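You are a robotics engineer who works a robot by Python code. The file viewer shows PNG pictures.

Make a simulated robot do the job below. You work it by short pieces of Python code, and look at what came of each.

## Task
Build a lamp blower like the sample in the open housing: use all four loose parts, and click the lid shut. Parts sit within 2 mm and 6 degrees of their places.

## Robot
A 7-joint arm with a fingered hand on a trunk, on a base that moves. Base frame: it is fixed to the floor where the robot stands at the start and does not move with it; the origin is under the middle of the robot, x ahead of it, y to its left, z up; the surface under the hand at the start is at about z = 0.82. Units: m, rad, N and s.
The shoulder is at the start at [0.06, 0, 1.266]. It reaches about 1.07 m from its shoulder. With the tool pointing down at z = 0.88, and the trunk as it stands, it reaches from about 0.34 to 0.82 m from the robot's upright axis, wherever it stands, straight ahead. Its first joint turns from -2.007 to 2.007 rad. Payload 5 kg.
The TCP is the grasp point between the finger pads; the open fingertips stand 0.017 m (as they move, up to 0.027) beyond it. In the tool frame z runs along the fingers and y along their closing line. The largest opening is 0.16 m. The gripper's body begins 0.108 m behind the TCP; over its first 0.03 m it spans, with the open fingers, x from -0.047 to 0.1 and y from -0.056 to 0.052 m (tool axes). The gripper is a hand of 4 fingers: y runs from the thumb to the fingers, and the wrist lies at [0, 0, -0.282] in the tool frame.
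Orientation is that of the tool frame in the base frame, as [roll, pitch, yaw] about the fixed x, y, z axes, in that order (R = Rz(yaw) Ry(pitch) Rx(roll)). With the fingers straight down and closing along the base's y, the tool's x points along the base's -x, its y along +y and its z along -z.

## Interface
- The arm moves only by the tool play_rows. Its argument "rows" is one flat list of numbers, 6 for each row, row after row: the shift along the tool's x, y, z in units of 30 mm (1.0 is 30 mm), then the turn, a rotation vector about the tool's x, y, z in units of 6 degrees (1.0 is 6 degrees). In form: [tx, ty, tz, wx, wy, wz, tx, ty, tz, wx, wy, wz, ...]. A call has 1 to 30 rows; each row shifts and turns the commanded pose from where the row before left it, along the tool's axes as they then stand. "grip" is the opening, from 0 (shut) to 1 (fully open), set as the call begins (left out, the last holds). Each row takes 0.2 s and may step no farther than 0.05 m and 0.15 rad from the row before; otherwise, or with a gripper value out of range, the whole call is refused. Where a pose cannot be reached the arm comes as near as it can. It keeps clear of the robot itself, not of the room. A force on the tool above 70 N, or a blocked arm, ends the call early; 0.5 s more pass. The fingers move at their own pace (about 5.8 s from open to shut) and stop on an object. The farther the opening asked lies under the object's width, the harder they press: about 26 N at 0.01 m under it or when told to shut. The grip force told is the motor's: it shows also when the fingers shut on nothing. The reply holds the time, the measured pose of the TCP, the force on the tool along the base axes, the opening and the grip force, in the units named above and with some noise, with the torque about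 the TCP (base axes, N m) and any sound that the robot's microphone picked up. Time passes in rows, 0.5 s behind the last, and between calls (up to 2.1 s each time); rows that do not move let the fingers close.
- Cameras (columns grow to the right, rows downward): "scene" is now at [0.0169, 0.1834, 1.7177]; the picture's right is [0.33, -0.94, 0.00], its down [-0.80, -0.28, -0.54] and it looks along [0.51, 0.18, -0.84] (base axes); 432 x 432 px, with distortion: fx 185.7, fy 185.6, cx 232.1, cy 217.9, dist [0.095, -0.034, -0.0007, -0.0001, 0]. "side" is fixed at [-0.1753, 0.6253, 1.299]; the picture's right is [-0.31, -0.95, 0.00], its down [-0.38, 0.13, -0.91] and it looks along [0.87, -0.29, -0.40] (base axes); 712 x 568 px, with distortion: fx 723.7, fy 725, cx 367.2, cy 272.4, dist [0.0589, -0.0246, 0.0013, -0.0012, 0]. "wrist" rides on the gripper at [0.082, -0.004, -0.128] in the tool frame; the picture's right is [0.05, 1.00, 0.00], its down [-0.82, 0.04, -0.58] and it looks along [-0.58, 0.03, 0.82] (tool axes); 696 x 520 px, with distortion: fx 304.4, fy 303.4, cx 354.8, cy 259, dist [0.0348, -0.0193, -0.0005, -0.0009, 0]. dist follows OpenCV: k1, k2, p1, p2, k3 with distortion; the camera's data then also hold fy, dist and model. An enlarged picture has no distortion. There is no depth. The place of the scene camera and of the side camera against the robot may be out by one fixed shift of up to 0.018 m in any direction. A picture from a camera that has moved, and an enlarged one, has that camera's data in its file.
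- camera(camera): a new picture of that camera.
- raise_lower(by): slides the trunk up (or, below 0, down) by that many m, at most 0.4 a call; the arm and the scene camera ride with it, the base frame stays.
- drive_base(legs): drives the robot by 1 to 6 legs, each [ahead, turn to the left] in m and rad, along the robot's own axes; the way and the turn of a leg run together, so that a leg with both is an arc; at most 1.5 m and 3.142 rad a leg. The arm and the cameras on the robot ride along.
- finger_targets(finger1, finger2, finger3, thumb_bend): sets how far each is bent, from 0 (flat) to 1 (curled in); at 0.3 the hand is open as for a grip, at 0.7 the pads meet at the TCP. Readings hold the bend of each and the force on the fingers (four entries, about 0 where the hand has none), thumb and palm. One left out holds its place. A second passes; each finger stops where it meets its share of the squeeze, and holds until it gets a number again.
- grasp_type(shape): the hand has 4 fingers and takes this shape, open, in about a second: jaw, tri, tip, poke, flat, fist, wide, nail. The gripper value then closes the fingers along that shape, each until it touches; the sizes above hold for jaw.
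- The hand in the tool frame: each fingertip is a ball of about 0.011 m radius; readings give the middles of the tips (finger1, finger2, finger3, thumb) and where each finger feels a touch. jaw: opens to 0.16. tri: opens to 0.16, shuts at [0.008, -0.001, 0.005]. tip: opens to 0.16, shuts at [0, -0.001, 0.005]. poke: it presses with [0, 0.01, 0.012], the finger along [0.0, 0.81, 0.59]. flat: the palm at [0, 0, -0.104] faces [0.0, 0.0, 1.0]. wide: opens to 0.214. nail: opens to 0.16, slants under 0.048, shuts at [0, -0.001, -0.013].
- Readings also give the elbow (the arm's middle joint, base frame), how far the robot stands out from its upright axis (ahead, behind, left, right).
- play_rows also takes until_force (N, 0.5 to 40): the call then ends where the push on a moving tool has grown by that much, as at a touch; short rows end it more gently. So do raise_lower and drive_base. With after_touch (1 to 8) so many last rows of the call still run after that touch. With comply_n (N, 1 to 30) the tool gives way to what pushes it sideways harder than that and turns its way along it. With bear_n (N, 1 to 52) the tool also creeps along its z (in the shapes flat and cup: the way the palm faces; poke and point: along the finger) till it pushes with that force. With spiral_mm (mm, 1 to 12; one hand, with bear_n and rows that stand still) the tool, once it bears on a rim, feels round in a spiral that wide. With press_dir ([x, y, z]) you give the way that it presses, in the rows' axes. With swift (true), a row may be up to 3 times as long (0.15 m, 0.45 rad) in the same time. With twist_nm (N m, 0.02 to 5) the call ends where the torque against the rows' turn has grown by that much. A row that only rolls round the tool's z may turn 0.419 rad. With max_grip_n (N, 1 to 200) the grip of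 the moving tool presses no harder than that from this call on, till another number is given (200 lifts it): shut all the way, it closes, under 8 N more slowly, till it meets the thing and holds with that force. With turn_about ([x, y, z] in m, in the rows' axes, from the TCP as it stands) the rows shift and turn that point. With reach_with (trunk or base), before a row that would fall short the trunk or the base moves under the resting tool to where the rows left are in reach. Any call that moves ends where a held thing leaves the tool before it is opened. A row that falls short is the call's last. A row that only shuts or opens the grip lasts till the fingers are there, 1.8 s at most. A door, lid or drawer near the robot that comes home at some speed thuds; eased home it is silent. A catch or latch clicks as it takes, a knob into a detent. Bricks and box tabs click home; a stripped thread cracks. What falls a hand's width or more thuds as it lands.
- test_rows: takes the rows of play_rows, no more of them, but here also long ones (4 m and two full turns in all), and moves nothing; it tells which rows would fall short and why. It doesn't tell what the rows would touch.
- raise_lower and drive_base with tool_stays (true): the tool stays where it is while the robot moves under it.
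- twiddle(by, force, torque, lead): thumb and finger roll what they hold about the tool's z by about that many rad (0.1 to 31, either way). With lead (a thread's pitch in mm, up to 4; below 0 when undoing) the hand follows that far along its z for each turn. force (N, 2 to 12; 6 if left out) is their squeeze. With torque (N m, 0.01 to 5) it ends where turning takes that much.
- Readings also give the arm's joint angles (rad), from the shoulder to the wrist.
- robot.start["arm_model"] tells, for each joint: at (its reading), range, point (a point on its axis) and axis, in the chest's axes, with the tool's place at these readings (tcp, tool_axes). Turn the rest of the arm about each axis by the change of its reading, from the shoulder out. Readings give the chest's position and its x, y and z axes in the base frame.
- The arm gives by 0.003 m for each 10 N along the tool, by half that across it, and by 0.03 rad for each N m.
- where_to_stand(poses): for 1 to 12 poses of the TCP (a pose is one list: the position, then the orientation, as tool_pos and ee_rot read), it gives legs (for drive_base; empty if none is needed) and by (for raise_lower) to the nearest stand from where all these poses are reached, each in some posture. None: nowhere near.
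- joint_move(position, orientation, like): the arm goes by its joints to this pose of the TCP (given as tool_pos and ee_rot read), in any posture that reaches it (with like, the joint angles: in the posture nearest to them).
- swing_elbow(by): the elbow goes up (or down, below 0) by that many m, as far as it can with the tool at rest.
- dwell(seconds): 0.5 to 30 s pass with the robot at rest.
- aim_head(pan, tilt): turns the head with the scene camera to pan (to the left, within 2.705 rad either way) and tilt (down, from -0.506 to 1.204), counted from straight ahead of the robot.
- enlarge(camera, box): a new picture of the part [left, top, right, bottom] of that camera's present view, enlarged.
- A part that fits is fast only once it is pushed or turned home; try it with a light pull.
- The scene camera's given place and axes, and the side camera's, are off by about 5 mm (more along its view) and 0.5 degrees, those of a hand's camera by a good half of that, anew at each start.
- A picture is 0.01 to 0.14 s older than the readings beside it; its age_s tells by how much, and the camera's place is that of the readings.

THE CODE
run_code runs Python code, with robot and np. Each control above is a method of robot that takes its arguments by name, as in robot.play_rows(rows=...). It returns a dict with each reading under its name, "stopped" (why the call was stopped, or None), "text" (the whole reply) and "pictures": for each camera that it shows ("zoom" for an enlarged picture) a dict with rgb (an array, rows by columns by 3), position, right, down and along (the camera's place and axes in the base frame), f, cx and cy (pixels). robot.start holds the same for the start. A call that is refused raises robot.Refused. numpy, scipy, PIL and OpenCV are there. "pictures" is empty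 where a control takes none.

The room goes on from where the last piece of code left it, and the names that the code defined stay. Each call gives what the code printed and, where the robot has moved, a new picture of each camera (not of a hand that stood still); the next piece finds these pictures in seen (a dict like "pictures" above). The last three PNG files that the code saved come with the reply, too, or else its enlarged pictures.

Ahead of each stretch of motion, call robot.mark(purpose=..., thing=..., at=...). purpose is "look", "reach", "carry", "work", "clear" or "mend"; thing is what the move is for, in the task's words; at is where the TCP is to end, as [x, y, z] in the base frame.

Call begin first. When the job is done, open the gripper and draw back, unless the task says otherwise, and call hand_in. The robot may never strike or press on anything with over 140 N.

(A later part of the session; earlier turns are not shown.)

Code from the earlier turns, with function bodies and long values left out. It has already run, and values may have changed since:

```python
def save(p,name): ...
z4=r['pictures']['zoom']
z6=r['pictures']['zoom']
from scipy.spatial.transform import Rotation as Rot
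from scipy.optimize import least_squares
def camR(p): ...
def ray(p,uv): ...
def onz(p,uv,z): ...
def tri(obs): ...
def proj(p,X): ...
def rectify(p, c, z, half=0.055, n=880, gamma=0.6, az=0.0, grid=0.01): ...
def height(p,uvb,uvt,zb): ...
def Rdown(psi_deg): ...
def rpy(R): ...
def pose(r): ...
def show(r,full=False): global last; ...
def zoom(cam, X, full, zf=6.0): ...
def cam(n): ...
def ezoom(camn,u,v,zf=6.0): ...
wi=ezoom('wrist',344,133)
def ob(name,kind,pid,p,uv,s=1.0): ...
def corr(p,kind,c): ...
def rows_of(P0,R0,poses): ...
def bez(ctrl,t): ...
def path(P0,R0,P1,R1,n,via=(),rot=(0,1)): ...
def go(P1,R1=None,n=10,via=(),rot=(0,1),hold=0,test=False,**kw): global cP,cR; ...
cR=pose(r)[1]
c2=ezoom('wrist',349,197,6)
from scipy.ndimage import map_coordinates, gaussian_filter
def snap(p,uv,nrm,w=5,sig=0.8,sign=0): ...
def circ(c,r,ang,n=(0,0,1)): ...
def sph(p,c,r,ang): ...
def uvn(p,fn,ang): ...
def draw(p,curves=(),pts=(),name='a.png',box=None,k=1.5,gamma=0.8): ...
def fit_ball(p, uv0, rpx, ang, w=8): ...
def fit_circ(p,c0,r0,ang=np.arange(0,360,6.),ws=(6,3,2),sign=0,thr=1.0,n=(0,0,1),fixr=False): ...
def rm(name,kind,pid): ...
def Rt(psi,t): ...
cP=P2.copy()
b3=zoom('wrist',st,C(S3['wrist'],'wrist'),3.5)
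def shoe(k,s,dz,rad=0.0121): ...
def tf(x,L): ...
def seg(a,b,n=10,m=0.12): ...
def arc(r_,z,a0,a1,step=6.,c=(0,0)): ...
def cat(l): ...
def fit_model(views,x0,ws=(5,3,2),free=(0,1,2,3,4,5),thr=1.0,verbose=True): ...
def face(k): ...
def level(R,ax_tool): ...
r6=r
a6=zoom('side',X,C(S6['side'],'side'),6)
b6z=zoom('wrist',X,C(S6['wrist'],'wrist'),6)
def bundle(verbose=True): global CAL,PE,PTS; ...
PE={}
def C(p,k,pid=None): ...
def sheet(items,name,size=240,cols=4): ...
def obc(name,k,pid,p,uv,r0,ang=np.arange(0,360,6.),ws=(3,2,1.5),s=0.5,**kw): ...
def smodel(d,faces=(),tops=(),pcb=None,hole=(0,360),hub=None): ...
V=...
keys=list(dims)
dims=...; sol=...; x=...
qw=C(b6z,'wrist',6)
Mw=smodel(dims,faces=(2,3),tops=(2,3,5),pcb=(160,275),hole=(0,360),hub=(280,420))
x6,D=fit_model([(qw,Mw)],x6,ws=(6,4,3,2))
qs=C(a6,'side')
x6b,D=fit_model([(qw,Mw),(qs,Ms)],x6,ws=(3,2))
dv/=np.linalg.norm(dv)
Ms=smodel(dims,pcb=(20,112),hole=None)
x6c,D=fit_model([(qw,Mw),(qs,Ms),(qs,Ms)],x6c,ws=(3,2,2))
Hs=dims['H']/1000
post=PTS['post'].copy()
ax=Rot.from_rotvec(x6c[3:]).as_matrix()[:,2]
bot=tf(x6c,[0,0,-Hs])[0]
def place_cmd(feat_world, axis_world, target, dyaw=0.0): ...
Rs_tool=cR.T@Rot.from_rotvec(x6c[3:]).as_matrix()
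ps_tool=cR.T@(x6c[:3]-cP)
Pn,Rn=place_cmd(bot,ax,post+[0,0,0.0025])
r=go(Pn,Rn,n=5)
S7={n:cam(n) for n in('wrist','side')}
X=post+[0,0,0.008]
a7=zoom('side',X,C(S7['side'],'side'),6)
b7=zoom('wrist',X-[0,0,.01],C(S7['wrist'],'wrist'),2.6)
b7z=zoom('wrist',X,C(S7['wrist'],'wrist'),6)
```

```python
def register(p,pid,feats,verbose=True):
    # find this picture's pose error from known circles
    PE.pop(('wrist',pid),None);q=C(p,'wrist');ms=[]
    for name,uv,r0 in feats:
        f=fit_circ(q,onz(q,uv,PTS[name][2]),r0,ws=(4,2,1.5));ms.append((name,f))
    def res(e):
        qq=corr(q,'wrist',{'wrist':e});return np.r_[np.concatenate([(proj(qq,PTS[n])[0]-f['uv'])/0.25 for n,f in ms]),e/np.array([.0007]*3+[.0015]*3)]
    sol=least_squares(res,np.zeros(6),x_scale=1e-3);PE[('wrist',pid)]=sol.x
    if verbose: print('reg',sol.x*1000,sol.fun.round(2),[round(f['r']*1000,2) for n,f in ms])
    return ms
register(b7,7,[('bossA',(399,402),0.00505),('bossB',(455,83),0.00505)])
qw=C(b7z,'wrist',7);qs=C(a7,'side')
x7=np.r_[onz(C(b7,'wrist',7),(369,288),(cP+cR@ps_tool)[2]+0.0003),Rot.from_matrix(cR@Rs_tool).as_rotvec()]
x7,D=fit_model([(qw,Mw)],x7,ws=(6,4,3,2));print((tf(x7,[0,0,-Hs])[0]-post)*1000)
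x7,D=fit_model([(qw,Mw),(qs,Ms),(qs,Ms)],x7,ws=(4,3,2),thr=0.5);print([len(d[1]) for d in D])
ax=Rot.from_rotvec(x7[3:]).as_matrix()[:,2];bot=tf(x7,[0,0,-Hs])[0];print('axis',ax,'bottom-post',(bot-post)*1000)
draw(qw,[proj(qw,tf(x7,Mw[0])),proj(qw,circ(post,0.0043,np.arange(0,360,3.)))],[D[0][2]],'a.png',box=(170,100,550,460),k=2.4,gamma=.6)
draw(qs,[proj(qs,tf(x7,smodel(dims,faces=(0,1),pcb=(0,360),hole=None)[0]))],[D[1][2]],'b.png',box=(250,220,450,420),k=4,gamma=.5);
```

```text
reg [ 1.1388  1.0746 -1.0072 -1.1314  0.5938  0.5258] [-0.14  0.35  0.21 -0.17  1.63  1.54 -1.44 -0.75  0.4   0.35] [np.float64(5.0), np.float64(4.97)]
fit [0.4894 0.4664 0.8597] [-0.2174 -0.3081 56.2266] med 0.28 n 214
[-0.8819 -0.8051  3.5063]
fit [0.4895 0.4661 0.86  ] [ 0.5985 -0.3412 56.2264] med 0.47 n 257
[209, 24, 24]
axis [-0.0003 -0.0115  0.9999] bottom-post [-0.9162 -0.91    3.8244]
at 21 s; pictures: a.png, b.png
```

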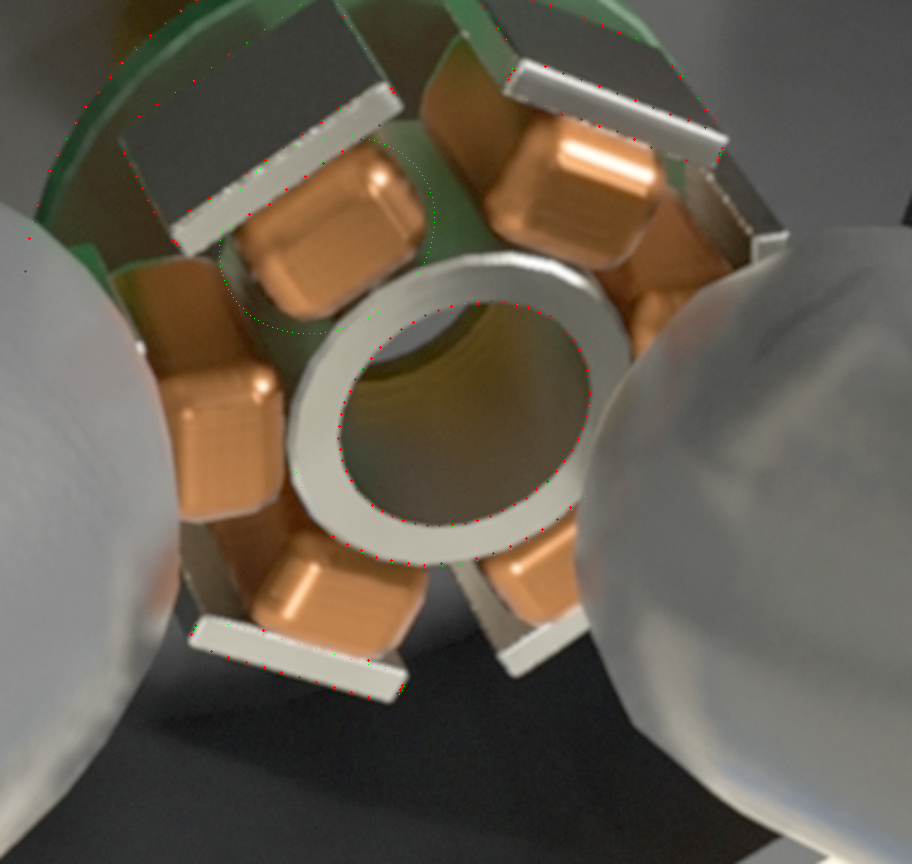

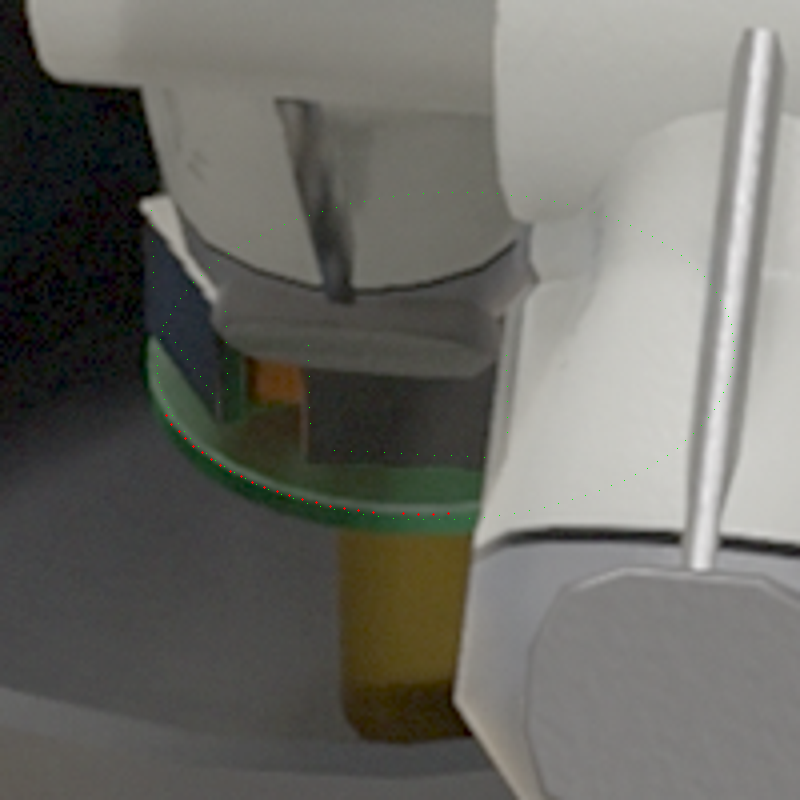

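```python
x7,D=fit_model([(qw,Mw)],x7,ws=(3,2))
dv=x7[:3]-qw['position'];dv/=np.linalg.norm(dv);x7[:3]+=dv*0.0006
x7,D=fit_model([(qw,Mw),(qs,Ms),(qs,Ms)],x7,ws=(2.5,2,2),thr=0.4);print([len(d[1]) for d in D])
ax=Rot.from_rotvec(x7[3:]).as_matrix()[:,2];bot=tf(x7,[0,0,-Hs])[0];print('axis',ax,'bottom-post',(bot-post)*1000)
q6=C(b6z,'wrist',6)
print('in cam',camR(q6).T@(x6c[:3]-q6['position'])*1000,camR(qw).T@(x7[:3]-qw['position'])*1000)
print('cam move',(qw['position']-q6['position'])*1000,'raw',(b7z['position']-b6z['position'])*1000)
draw(qs,[proj(qs,tf(x7,smodel(dims,faces=(0,1),pcb=(0,360),hole=None)[0])),proj(qs,circ(post-[0,0,.008],0.0043,np.arange(0,360,3.)))],[D[1][2]],'b.png',box=(250,220,450,420),k=4,gamma=.5);
```

```text
fit [0.4894 0.4664 0.8596] [-0.2225 -0.2751 56.2386] med 0.27 n 213
fit [0.4894 0.4666 0.8593] [-0.07   -0.0208 56.3587] med 0.25 n 264
[210, 27, 27]
axis [-0.0009  0.0009  1.    ] bottom-post [-0.9618 -0.5777  3.19  ]
in cam [ -0.5311  -9.216  154.5125] [ -0.5582  -9.1908 154.3198]
cam move [ -8.4122   1.5389 -13.981 ] raw [ -8.4   1.4 -15.3]
at 21 s; pictures: b.png
```

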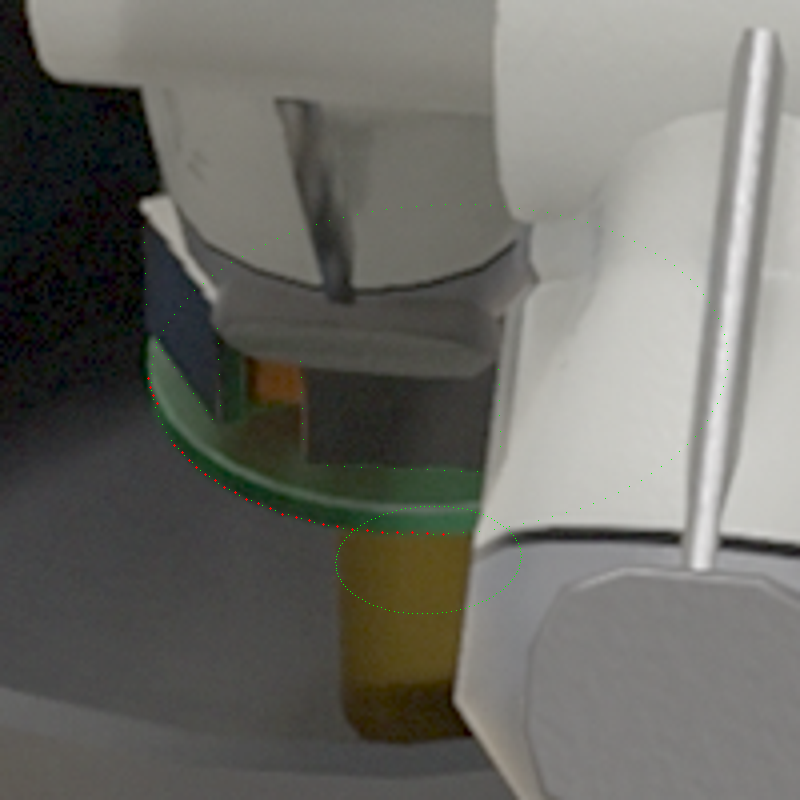

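```python
def meas_stator(pid,x0,side=True):
    w=cam('wrist');X=post+[0,0,0.008]
    a=zoom('side',X,C(S7['side'],'side'),6);b=zoom('wrist',X-[0,0,.01],C(w,'wrist'),2.6);bz=zoom('wrist',x0[:3],C(w,'wrist'),6)
    PE[('wrist',pid)]=PE[('wrist',7)]*0.5
    q=C(b,'wrist',pid)
    # coarse search of the common shift of the two bosses
    best=None
    g=gaussian_filter(np.sqrt(b['rgb'].astype(float).mean(2)),1.0);gy,gx=np.gradient(g)
    U,N=cat([uvn(q,lambda a_:circ(PTS[n],rr,a_),np.arange(0,360,8.)) for n in('bossA','bossB') for rr in(0.00505,)])
    for du in np.arange(-14,15):
        for dv_ in np.arange(-14,15):
            xy=U+[du,dv_];sc=np.sqrt(np.abs(map_coordinates(gx,xy.T[::-1],order=1)*N[:,0]+map_coordinates(gy,xy.T[::-1],order=1)*N[:,1])).sum()
            if best is None or sc>best[0]: best=(sc,du,dv_)
    register(b,pid,[(n,proj(q,PTS[n])[0]+best[1:],0.00505) for n in('bossA','bossB')])
    qw_=C(bz,'wrist',pid);qs_=C(a,'side')
    x=np.r_[qw_['position']+camR(qw_)@st_cam,Rot.from_matrix(camR(qw_)@Rs_cam).as_rotvec()]
    print('if unmoved in hand',(tf(x,[0,0,-Hs])[0]-post)*1000)
    x,D=fit_model([(qw_,Mw)]+([(qs_,Ms)]*2 if side else []),x,ws=(2.5,2,2),thr=0.4)
    print('axis',Rot.from_rotvec(x[3:]).as_matrix()[:,2],'bottom-post',(tf(x,[0,0,-Hs])[0]-post)*1000)
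    draw(qs_,[proj(qs_,tf(x,smodel(dims,faces=(0,1),pcb=(0,360),hole=None)[0]))],[],'b.png',box=(200,170,500,470),k=2.5,gamma=.5)
    draw(C(b,'wrist',pid),[proj(C(b,'wrist',pid),tf(x,Mw[0]))],[],'a.png',k=1.3,gamma=.6)
    return x
st_cam=camR(qw).T@(x7[:3]-qw['position']);Rs_cam=camR(qw).T@Rot.from_rotvec(x7[3:]).as_matrix()
print(cam('wrist')['position'],b7['position'])
x8=meas_stator(8,x7)
```

```text
[0.4984 0.37   0.9871] [0.4984 0.37   0.9871]
reg [ 1.1578  1.0739 -0.8716 -1.049   0.4632  0.7401] [-0.22  0.29  0.28 -0.12  1.65  1.53 -1.25 -0.7   0.31  0.49] [np.float64(4.97), np.float64(4.99)]
if unmoved in hand [-0.9719 -0.5     3.0804]
fit [0.4894 0.4666 0.8593] [-0.1006  0.0407 56.3068] med 0.25 n 256
axis [-0.0002  0.0018  1.    ] bottom-post [-0.9592 -0.5671  3.1941]
at 21 s; pictures: b.png, a.png
```

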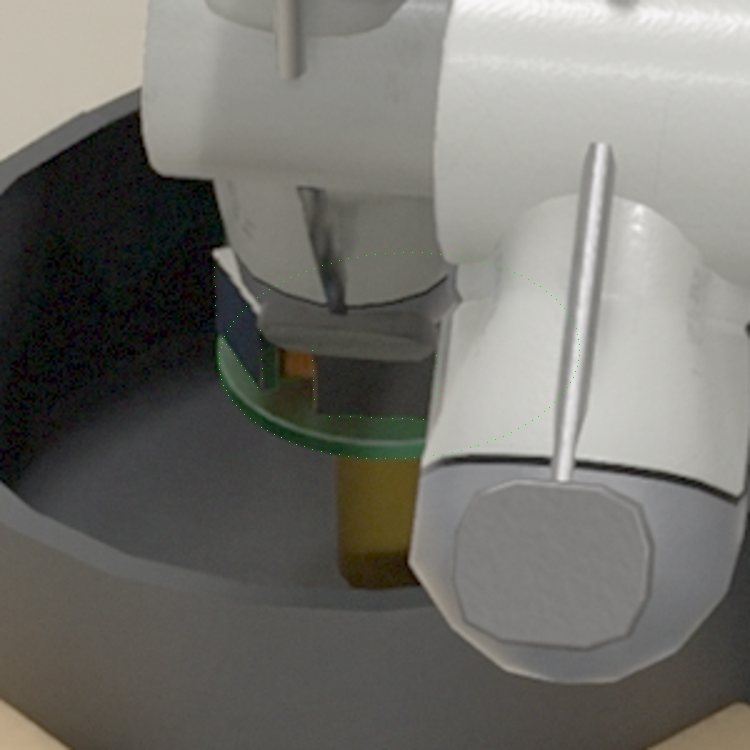

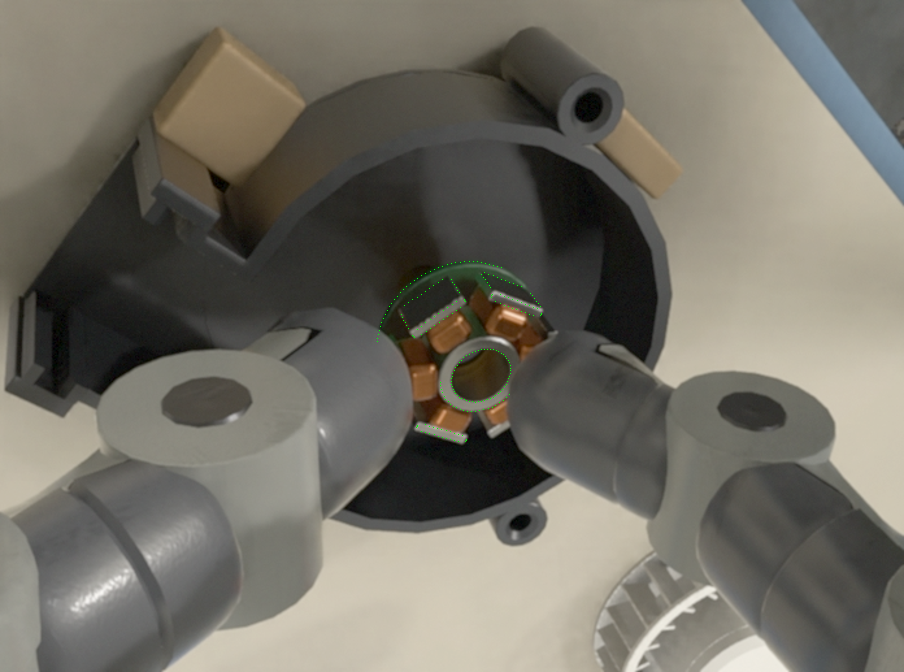

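```python
r=go(cP+np.array([0.96,0.57,-1.7])/1000,n=2,hold=1)
x9=meas_stator(9,x8)
```

```text
t: 21.4
tool_pos: [0.4941, 0.4666, 0.8674]
ee_rot: [2.821, 0.019, -2.003]
contact_force: [-0.4, -0.3, -0.5]
ft_torque: [0.03, -0.03, -0.02]
finger_gap: 0.015
finger_force: 5.0
shape: tip
bend: [0.18, 0.69, 0.23, 0.65]
finger forces: [0.1, 3.9, 0.0, 0.0, 3.8, 0.1]
fingertips: [[0.0304, 0.105, -0.0001], [0.0005, 0.0139, 0.0062], [-0.0298, 0.0996, 0.0018], [-0.0001, -0.0233, 0.0037]]
touch: [-, [0.001, 0.0114, 0.0171], -, [0.0003, -0.0116, 0.0082]]
joint angles: [0.525, 0.955, 0.466, 1.861, -0.358, 0.653, -2.169]
joints allow a turn about the tool's z of: [6.283, -1.222]
cmd [0.4937 0.4649 0.8669] err [0.3667 1.746  0.4502] rot err deg [-0.1384  0.1835  0.1799]
reg [-0.2639  0.0381 -0.9731 -0.402  -0.0218 -0.2674] [ 0.05  0.31 -0.06 -0.23 -0.38  0.05 -1.39 -0.27 -0.01 -0.18] [np.float64(5.04), np.float64(5.0)]
if unmoved in hand [ 0.9904 -0.1818  1.1158]
fit [0.4914 0.467  0.8573] [-0.3007 -0.1428 56.314 ] med 0.25 n 257
axis [-0.0045  0.0033  1.    ] bottom-post [ 1.018  -0.1937  1.1321]
at 21 s; pictures: scene, wrist, side, b.png, a.png
```

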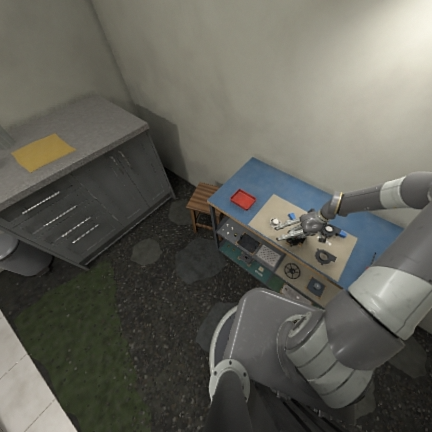

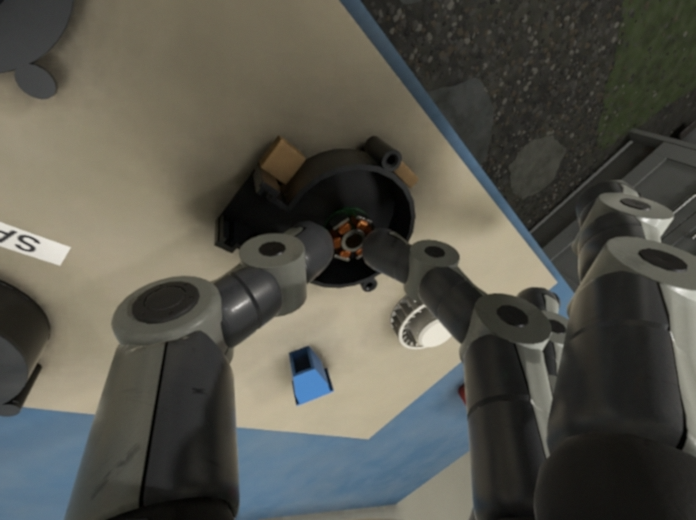

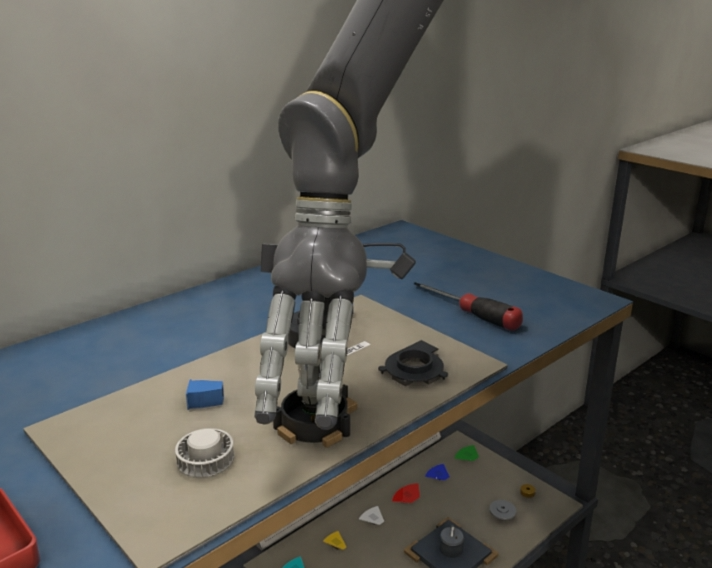

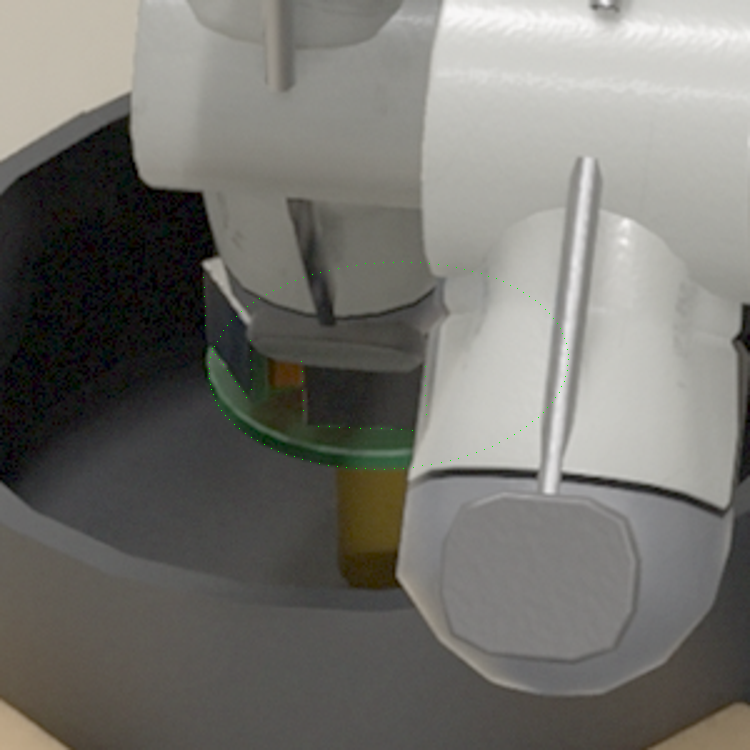

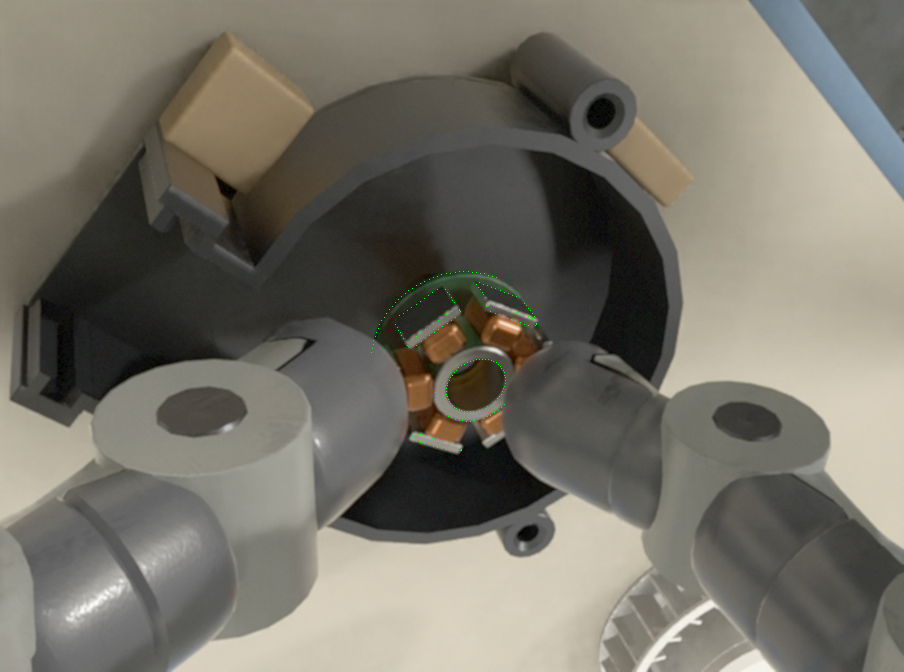

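```python
r=go(cP+np.array([-0.95,0.19,-0.3])/1000,n=2,hold=2)
x10=meas_stator(10,x9)
```

```text
t: 22.3
tool_pos: [0.494, 0.4655, 0.8667]
ee_rot: [2.821, 0.019, -2.003]
contact_force: [0.0, -0.8, 0.1]
mean force: [0.22, -0.48, 0.07]
ft_torque: [-0.02, 0.03, 0.01]
finger_gap: 0.015
finger_force: 5.3
shape: tip
bend: [0.18, 0.69, 0.23, 0.65]
finger forces: [0.0, 3.9, 0.0, 0.0, 3.7, 0.0]
fingertips: [[0.0304, 0.105, -0.0001], [0.0005, 0.0139, 0.0062], [-0.0298, 0.0996, 0.0018], [-0.0001, -0.0233, 0.0037]]
touch: [-, [0.0007, 0.0118, 0.0169], -, [0.0003, -0.0122, 0.0084]]
joint angles: [0.522, 0.956, 0.466, 1.861, -0.358, 0.649, -2.168]
joints allow a turn about the tool's z of: [6.283, -1.222]
cmd [0.4928 0.465  0.8666] err [1.2167 0.456  0.0502] rot err deg [-0.1384  0.1835  0.1799]
reg [ 1.1437  0.1218 -0.577  -0.3092  1.1006 -0.265 ] [ 0.19  0.17 -0.04 -0.12  1.63  0.17 -0.82 -0.21  0.73 -0.18] [np.float64(5.05), np.float64(5.05)]
if unmoved in hand [-0.0984  0.1813 -0.0023]
fit [0.4903 0.4674 0.8561] [-0.3058 -0.0339 56.31  ] med 0.26 n 256
axis [-0.0029  0.0042  1.    ] bottom-post [-0.0781  0.1959 -0.0297]
at 22 s; pictures: scene, wrist, side, b.png, a.png
```

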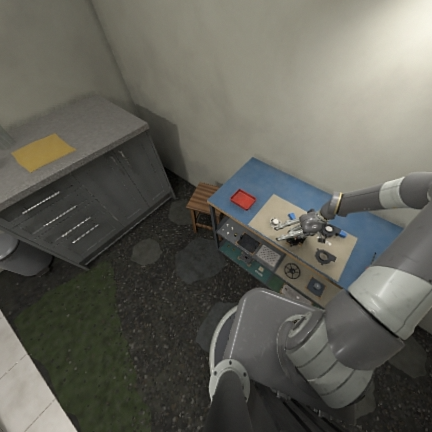

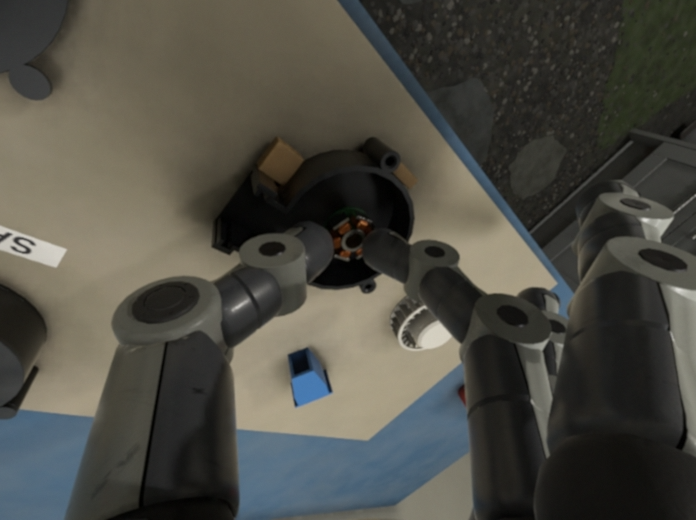

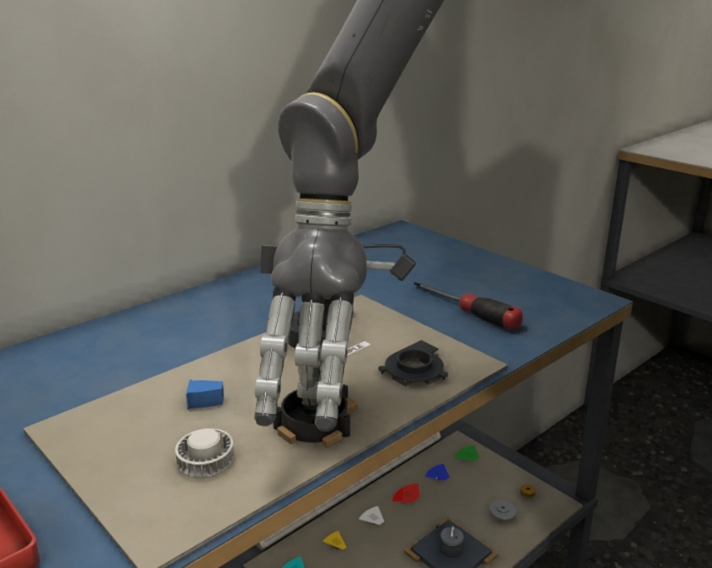

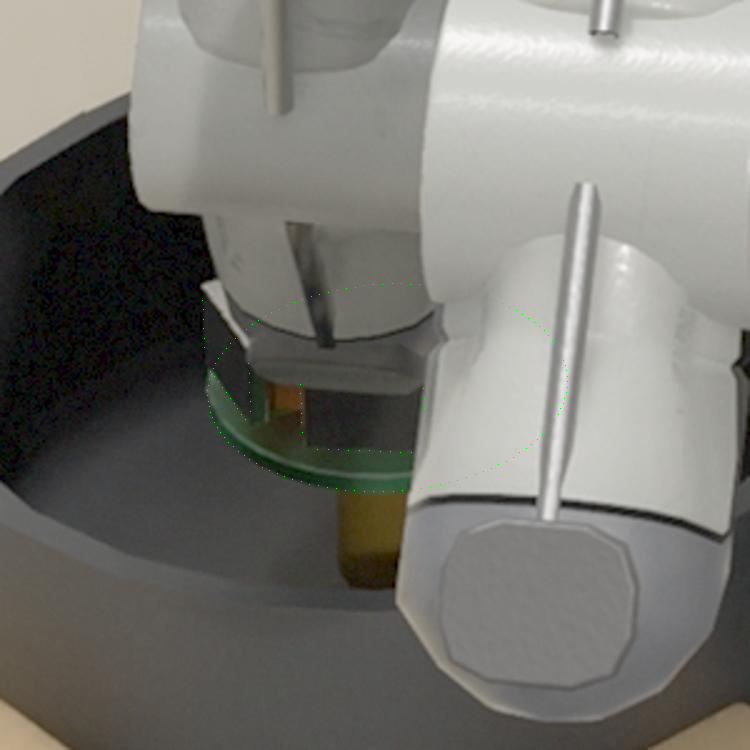

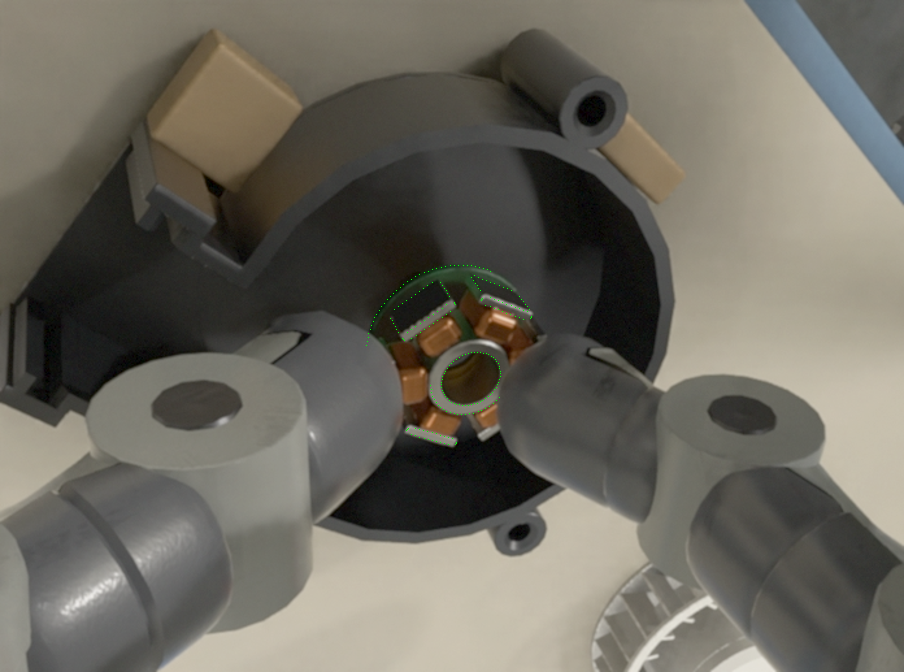

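```python
r=go(cP+np.array([0.05,-0.15,-8.0])/1000,n=9,until_force=2.5)
x11=meas_stator(11,x10-[0,0,0.007,0,0,0])
```

```text
t: 24.3
tool_pos: [0.4928, 0.4667, 0.8595]
ee_rot: [2.821, 0.019, -2.003]
contact_force: [0.2, 1.0, -1.9]
ft_torque: [-0.05, 0.0, -0.01]
finger_gap: 0.015
finger_force: 4.8
shape: tip
bend: [0.18, 0.69, 0.23, 0.65]
finger forces: [0.0, 3.9, 0.0, 0.0, 3.7, 0.0]
fingertips: [[0.0304, 0.105, -0.0001], [0.0005, 0.0139, 0.0062], [-0.0298, 0.0996, 0.0018], [-0.0001, -0.0233, 0.0037]]
touch: [-, [0.0005, 0.0115, 0.0166], -, [-0.0007, -0.0122, 0.0084]]
joint angles: [0.518, 0.972, 0.461, 1.854, -0.36, 0.639, -2.164]
joints allow a turn about the tool's z of: [6.283, -1.222]
cmd [0.4928 0.4649 0.8586] err [-0.0333  1.806   0.8502] rot err deg [-0.1384  0.1835  0.1799]
reg [ 0.8486  0.6177  0.049  -0.416   0.5548  0.1695] [ 0.02  0.01  0.06  0.05  1.21  0.88  0.07 -0.28  0.37  0.11] [np.float64(5.06), np.float64(5.04)]
if unmoved in hand [ 0.1074  0.5544 -7.0523]
fit [0.4905 0.4677 0.8491] [-0.7014 -0.1255 56.1378] med 0.26 n 275
axis [-0.0074  0.0094  0.9999] bottom-post [ 0.1907  0.4694 -7.0268]
at 24 s; pictures: scene, wrist, side, b.png, a.png
```

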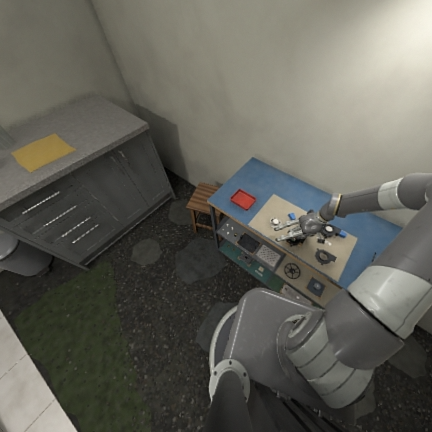

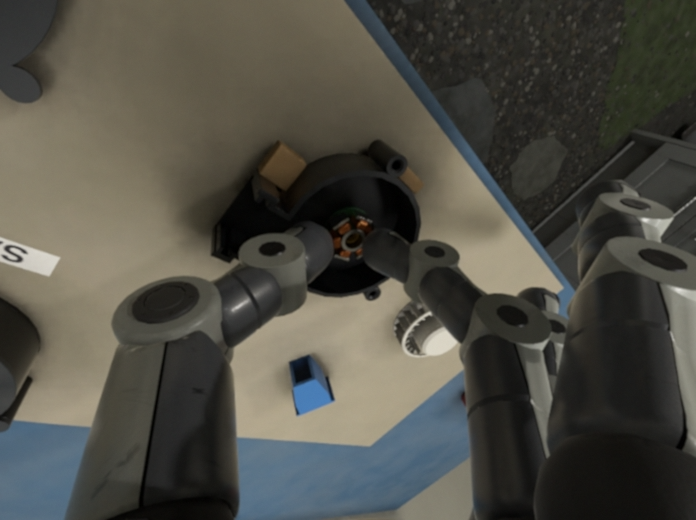

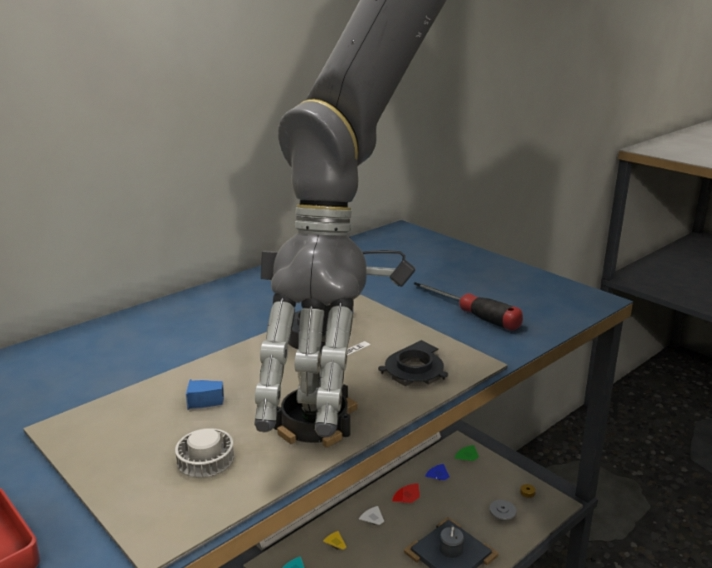

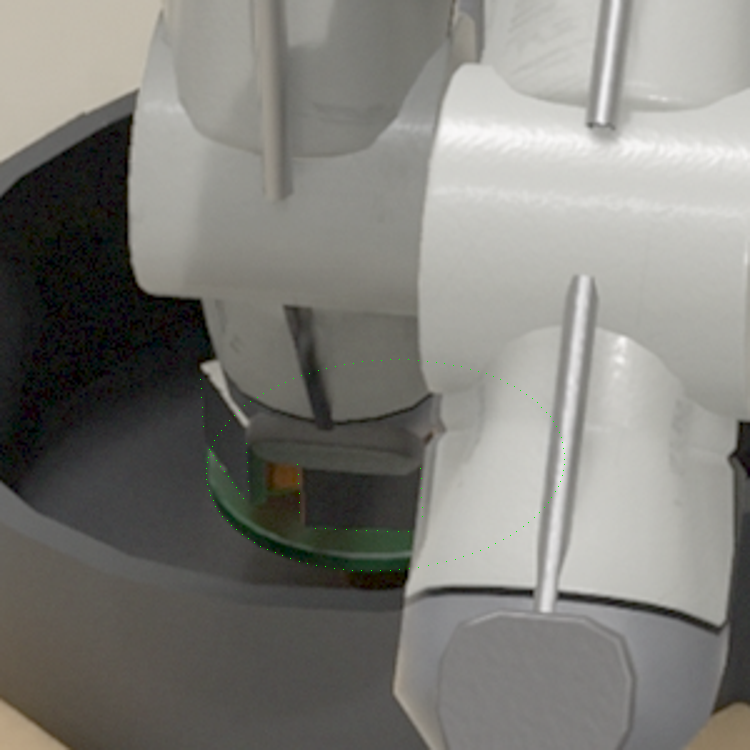

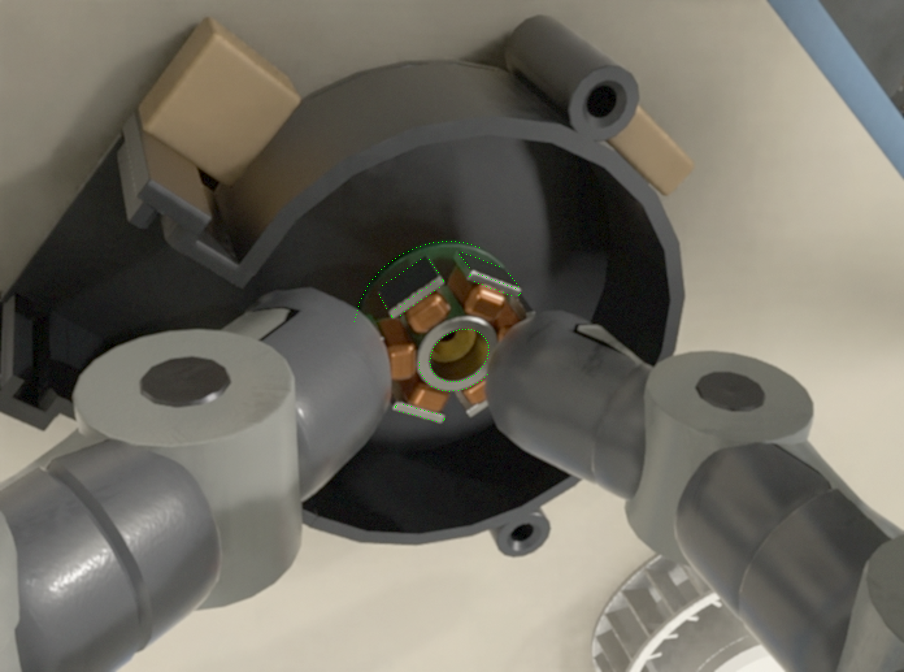

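```python
robot.mark(purpose='clear',thing='stator (loose part)',at=[float(v) for v in cP+[0,0,0.03]])
r=robot.play_rows(rows=[0.]*6*2,grip=0.145);show(r)
w=cam('wrist');a=zoom('side',post,C(S7['side'],'side'),6);b=zoom('wrist',post,C(w,'wrist'),3)
draw(a,name='a.png',k=1,gamma=.6);draw(b,name='b.png',k=1,gamma=.6);
```

```text
t: 25.8
tool_pos: [0.4919, 0.4658, 0.86]
ee_rot: [2.821, 0.019, -2.003]
contact_force: [-0.4, 0.2, 0.5]
mean force: [0.0, 0.01, -0.03]
ft_torque: [0.0, -0.04, -0.02]
finger_gap: 0.023
finger_force: 0.1
shape: tip
bend: [0.04, 0.64, 0.02, 0.64]
finger forces: [0.0, 0.0, 0.1, 0.0, 0.0, 0.1]
fingertips: [[0.0303, 0.121, -0.0108], [0.0001, 0.0207, 0.006], [-0.03, 0.123, -0.0143], [0.0004, -0.0249, 0.0043]]
joint angles: [0.52, 0.972, 0.461, 1.857, -0.36, 0.637, -2.164]
joints allow a turn about the tool's z of: [6.283, -1.222]
at 26 s; pictures: scene, wrist, side, a.png, b.png
```

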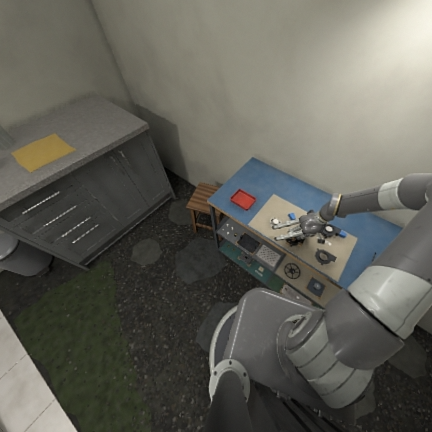

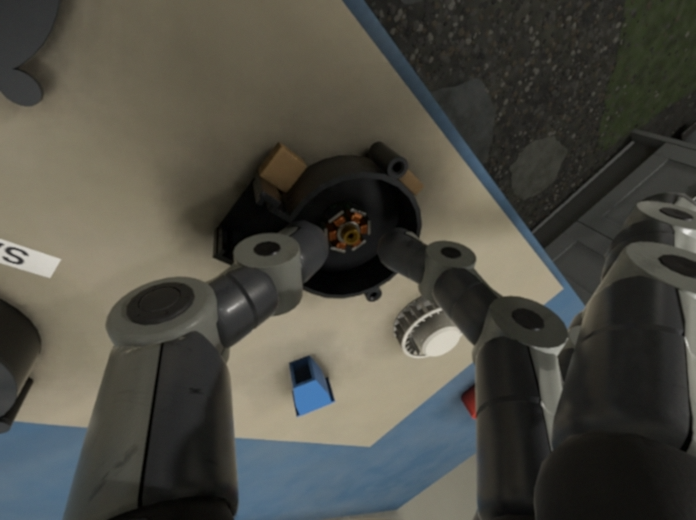

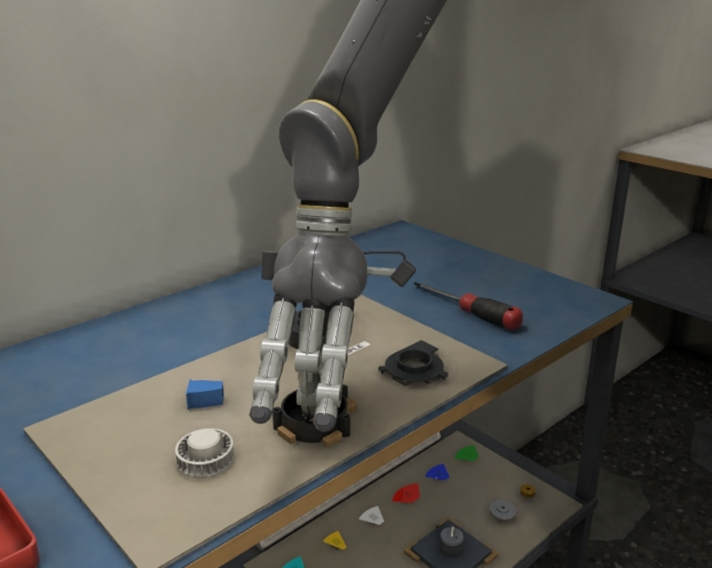

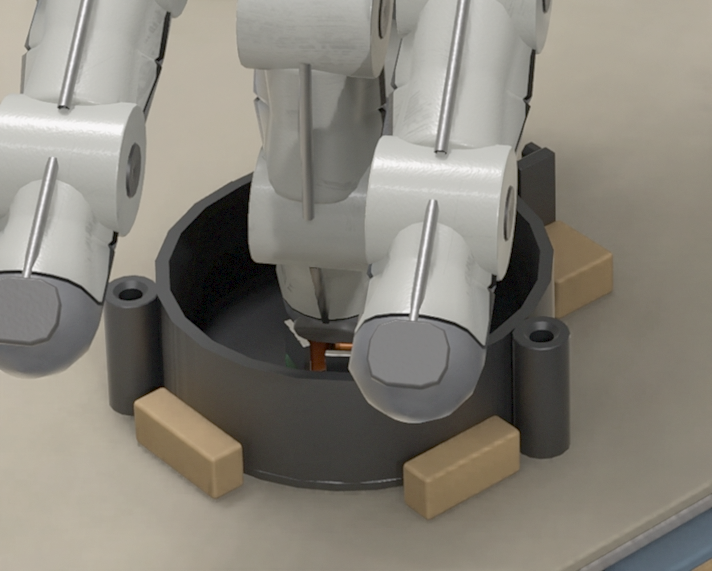

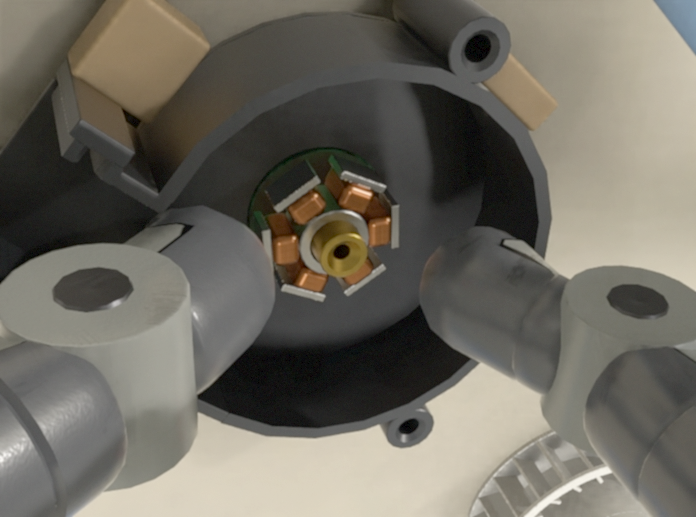

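```python
b12=b;register(b12,12,[('bossA',(410,427),0.00505),('bossB',(479,49),0.00505),('post',(343,254),0.0043)])
q=C(b12,'wrist',12)
M=smodel(dims,faces=(2,3),tops=range(6),pcb=(160,260),hole=None)
x,D=fit_model([(q,M)],np.r_[post-[0,0,0.0046],0,0,np.radians(56)],ws=(4,3,2));print('bottom-post',(tf(x,[0,0,-Hs])[0]-post)*1000,'mat-post',(PTS['stator'][2]-Hs-post[2])*1000)
zmat=PTS['stator'][2]-Hs;print(zmat)
# impeller dims
imp=PTS['imp'].copy()
idm=dict(r0=14.2,r1=16.0,d1=2.0,ro=28.5,ri=26.0,d2=11.0,rb=28.5,d3=27.)
def imodel(d,top=(0,360),ch=None,ro=None,ri=None,rb=None):
    d={k:v/1000 for k,v in d.items()};l=[]
    for a,rr,z in((top,'r0',0),(ch,'r1',-d['d1']),(ro,'ro',-d['d2']),(ri,'ri',-d['d2']),(rb,'rb',-d['d3'])):
        if a is None: continue
        for aa in (a if isinstance(a,list) else [a]): l.append(arc(d[rr],z,*aa,step=4))
    return cat(l)
def fit_dims(mfn,dm,V,x,ws=(6,4,3,2),yaw=False):
    keys=list(dm)
    for w_ in ws:
        D=[]
        for p,kw in V:
            L,Tn=mfn(dm,**kw);a=proj(p,tf(x,L));t=proj(p,tf(x,L+Tn*1e-4))-a;t/=np.linalg.norm(t,axis=1)[:,None];n=np.c_[t[:,1],-t[:,0]];e,s=snap(p,a,n,w_);D.append((p,kw,e,n,s>0.7))
        y0=np.r_[x[:3]*1000,x[5],[dm[k] for k in keys]]
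        def res(y):
            d=dict(zip(keys,y[4:]));xx=np.r_[y[:3]/1000,0,0,y[3] if yaw else x[5]]
            return np.concatenate([((proj(p,tf(xx,mfn(d,**kw)[0]))-e)*n).sum(1)[ok] for p,kw,e,n,ok in D]+[(y-y0)*0.05])
        sol=least_squares(res,y0,loss='cauchy',f_scale=.8);y=sol.x;x=np.r_[y[:3]/1000,0,0,y[3]];dm=dict(zip(keys,y[4:]))
    print(x,np.degrees(x[5]),{k:round(float(v),2) for k,v in dm.items()},np.median(np.abs(sol.fun)));return x,dm,D
V=[(C(z6,'side'),dict(ch=(100,260),ro=(50,320),ri=(50,310),rb=(110,250))),(C(wi,'wrist',1),dict(ch=(0,360),ro=(0,360),ri=(0,360),rb=(170,270)))]
xi,idm,D=fit_dims(imodel,idm,V,np.r_[imp,0,0,0])
for (p,kw,e,n,ok),nm in zip(D,('a.png','b.png')): draw(p,[proj(p,tf(xi,imodel(idm,**kw)[0]))],[e[ok]],nm,k=1.4,gamma=1)
```

```text
reg [ 1.1199  0.5032 -0.3558 -0.2645 -1.4815  3.2955] [-1.74  0.05  0.5  -0.2   1.04  0.23  1.6   0.72 -0.51 -0.18 -0.99  2.2 ] [np.float64(5.04), np.float64(5.09), np.float64(4.37)]
fit [0.4906 0.4668 0.8407] [-0.0075 -0.6493 57.4977] med 0.3 n 213
bottom-post [  0.2768  -0.2566 -15.4992] mat-post -18.10574949680921
0.8266107268427945
[0.4645 0.59   0.8535 0.     0.     0.    ] 2.21860276236613e-17 {'r0': 14.45, 'r1': 16.38, 'd1': 2.02, 'ro': 28.93, 'ri': 26.33, 'd2': 10.15, 'rb': 29.07, 'd3': 25.74} 0.2450849104206883
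at 26 s; pictures: a.png, b.png
```

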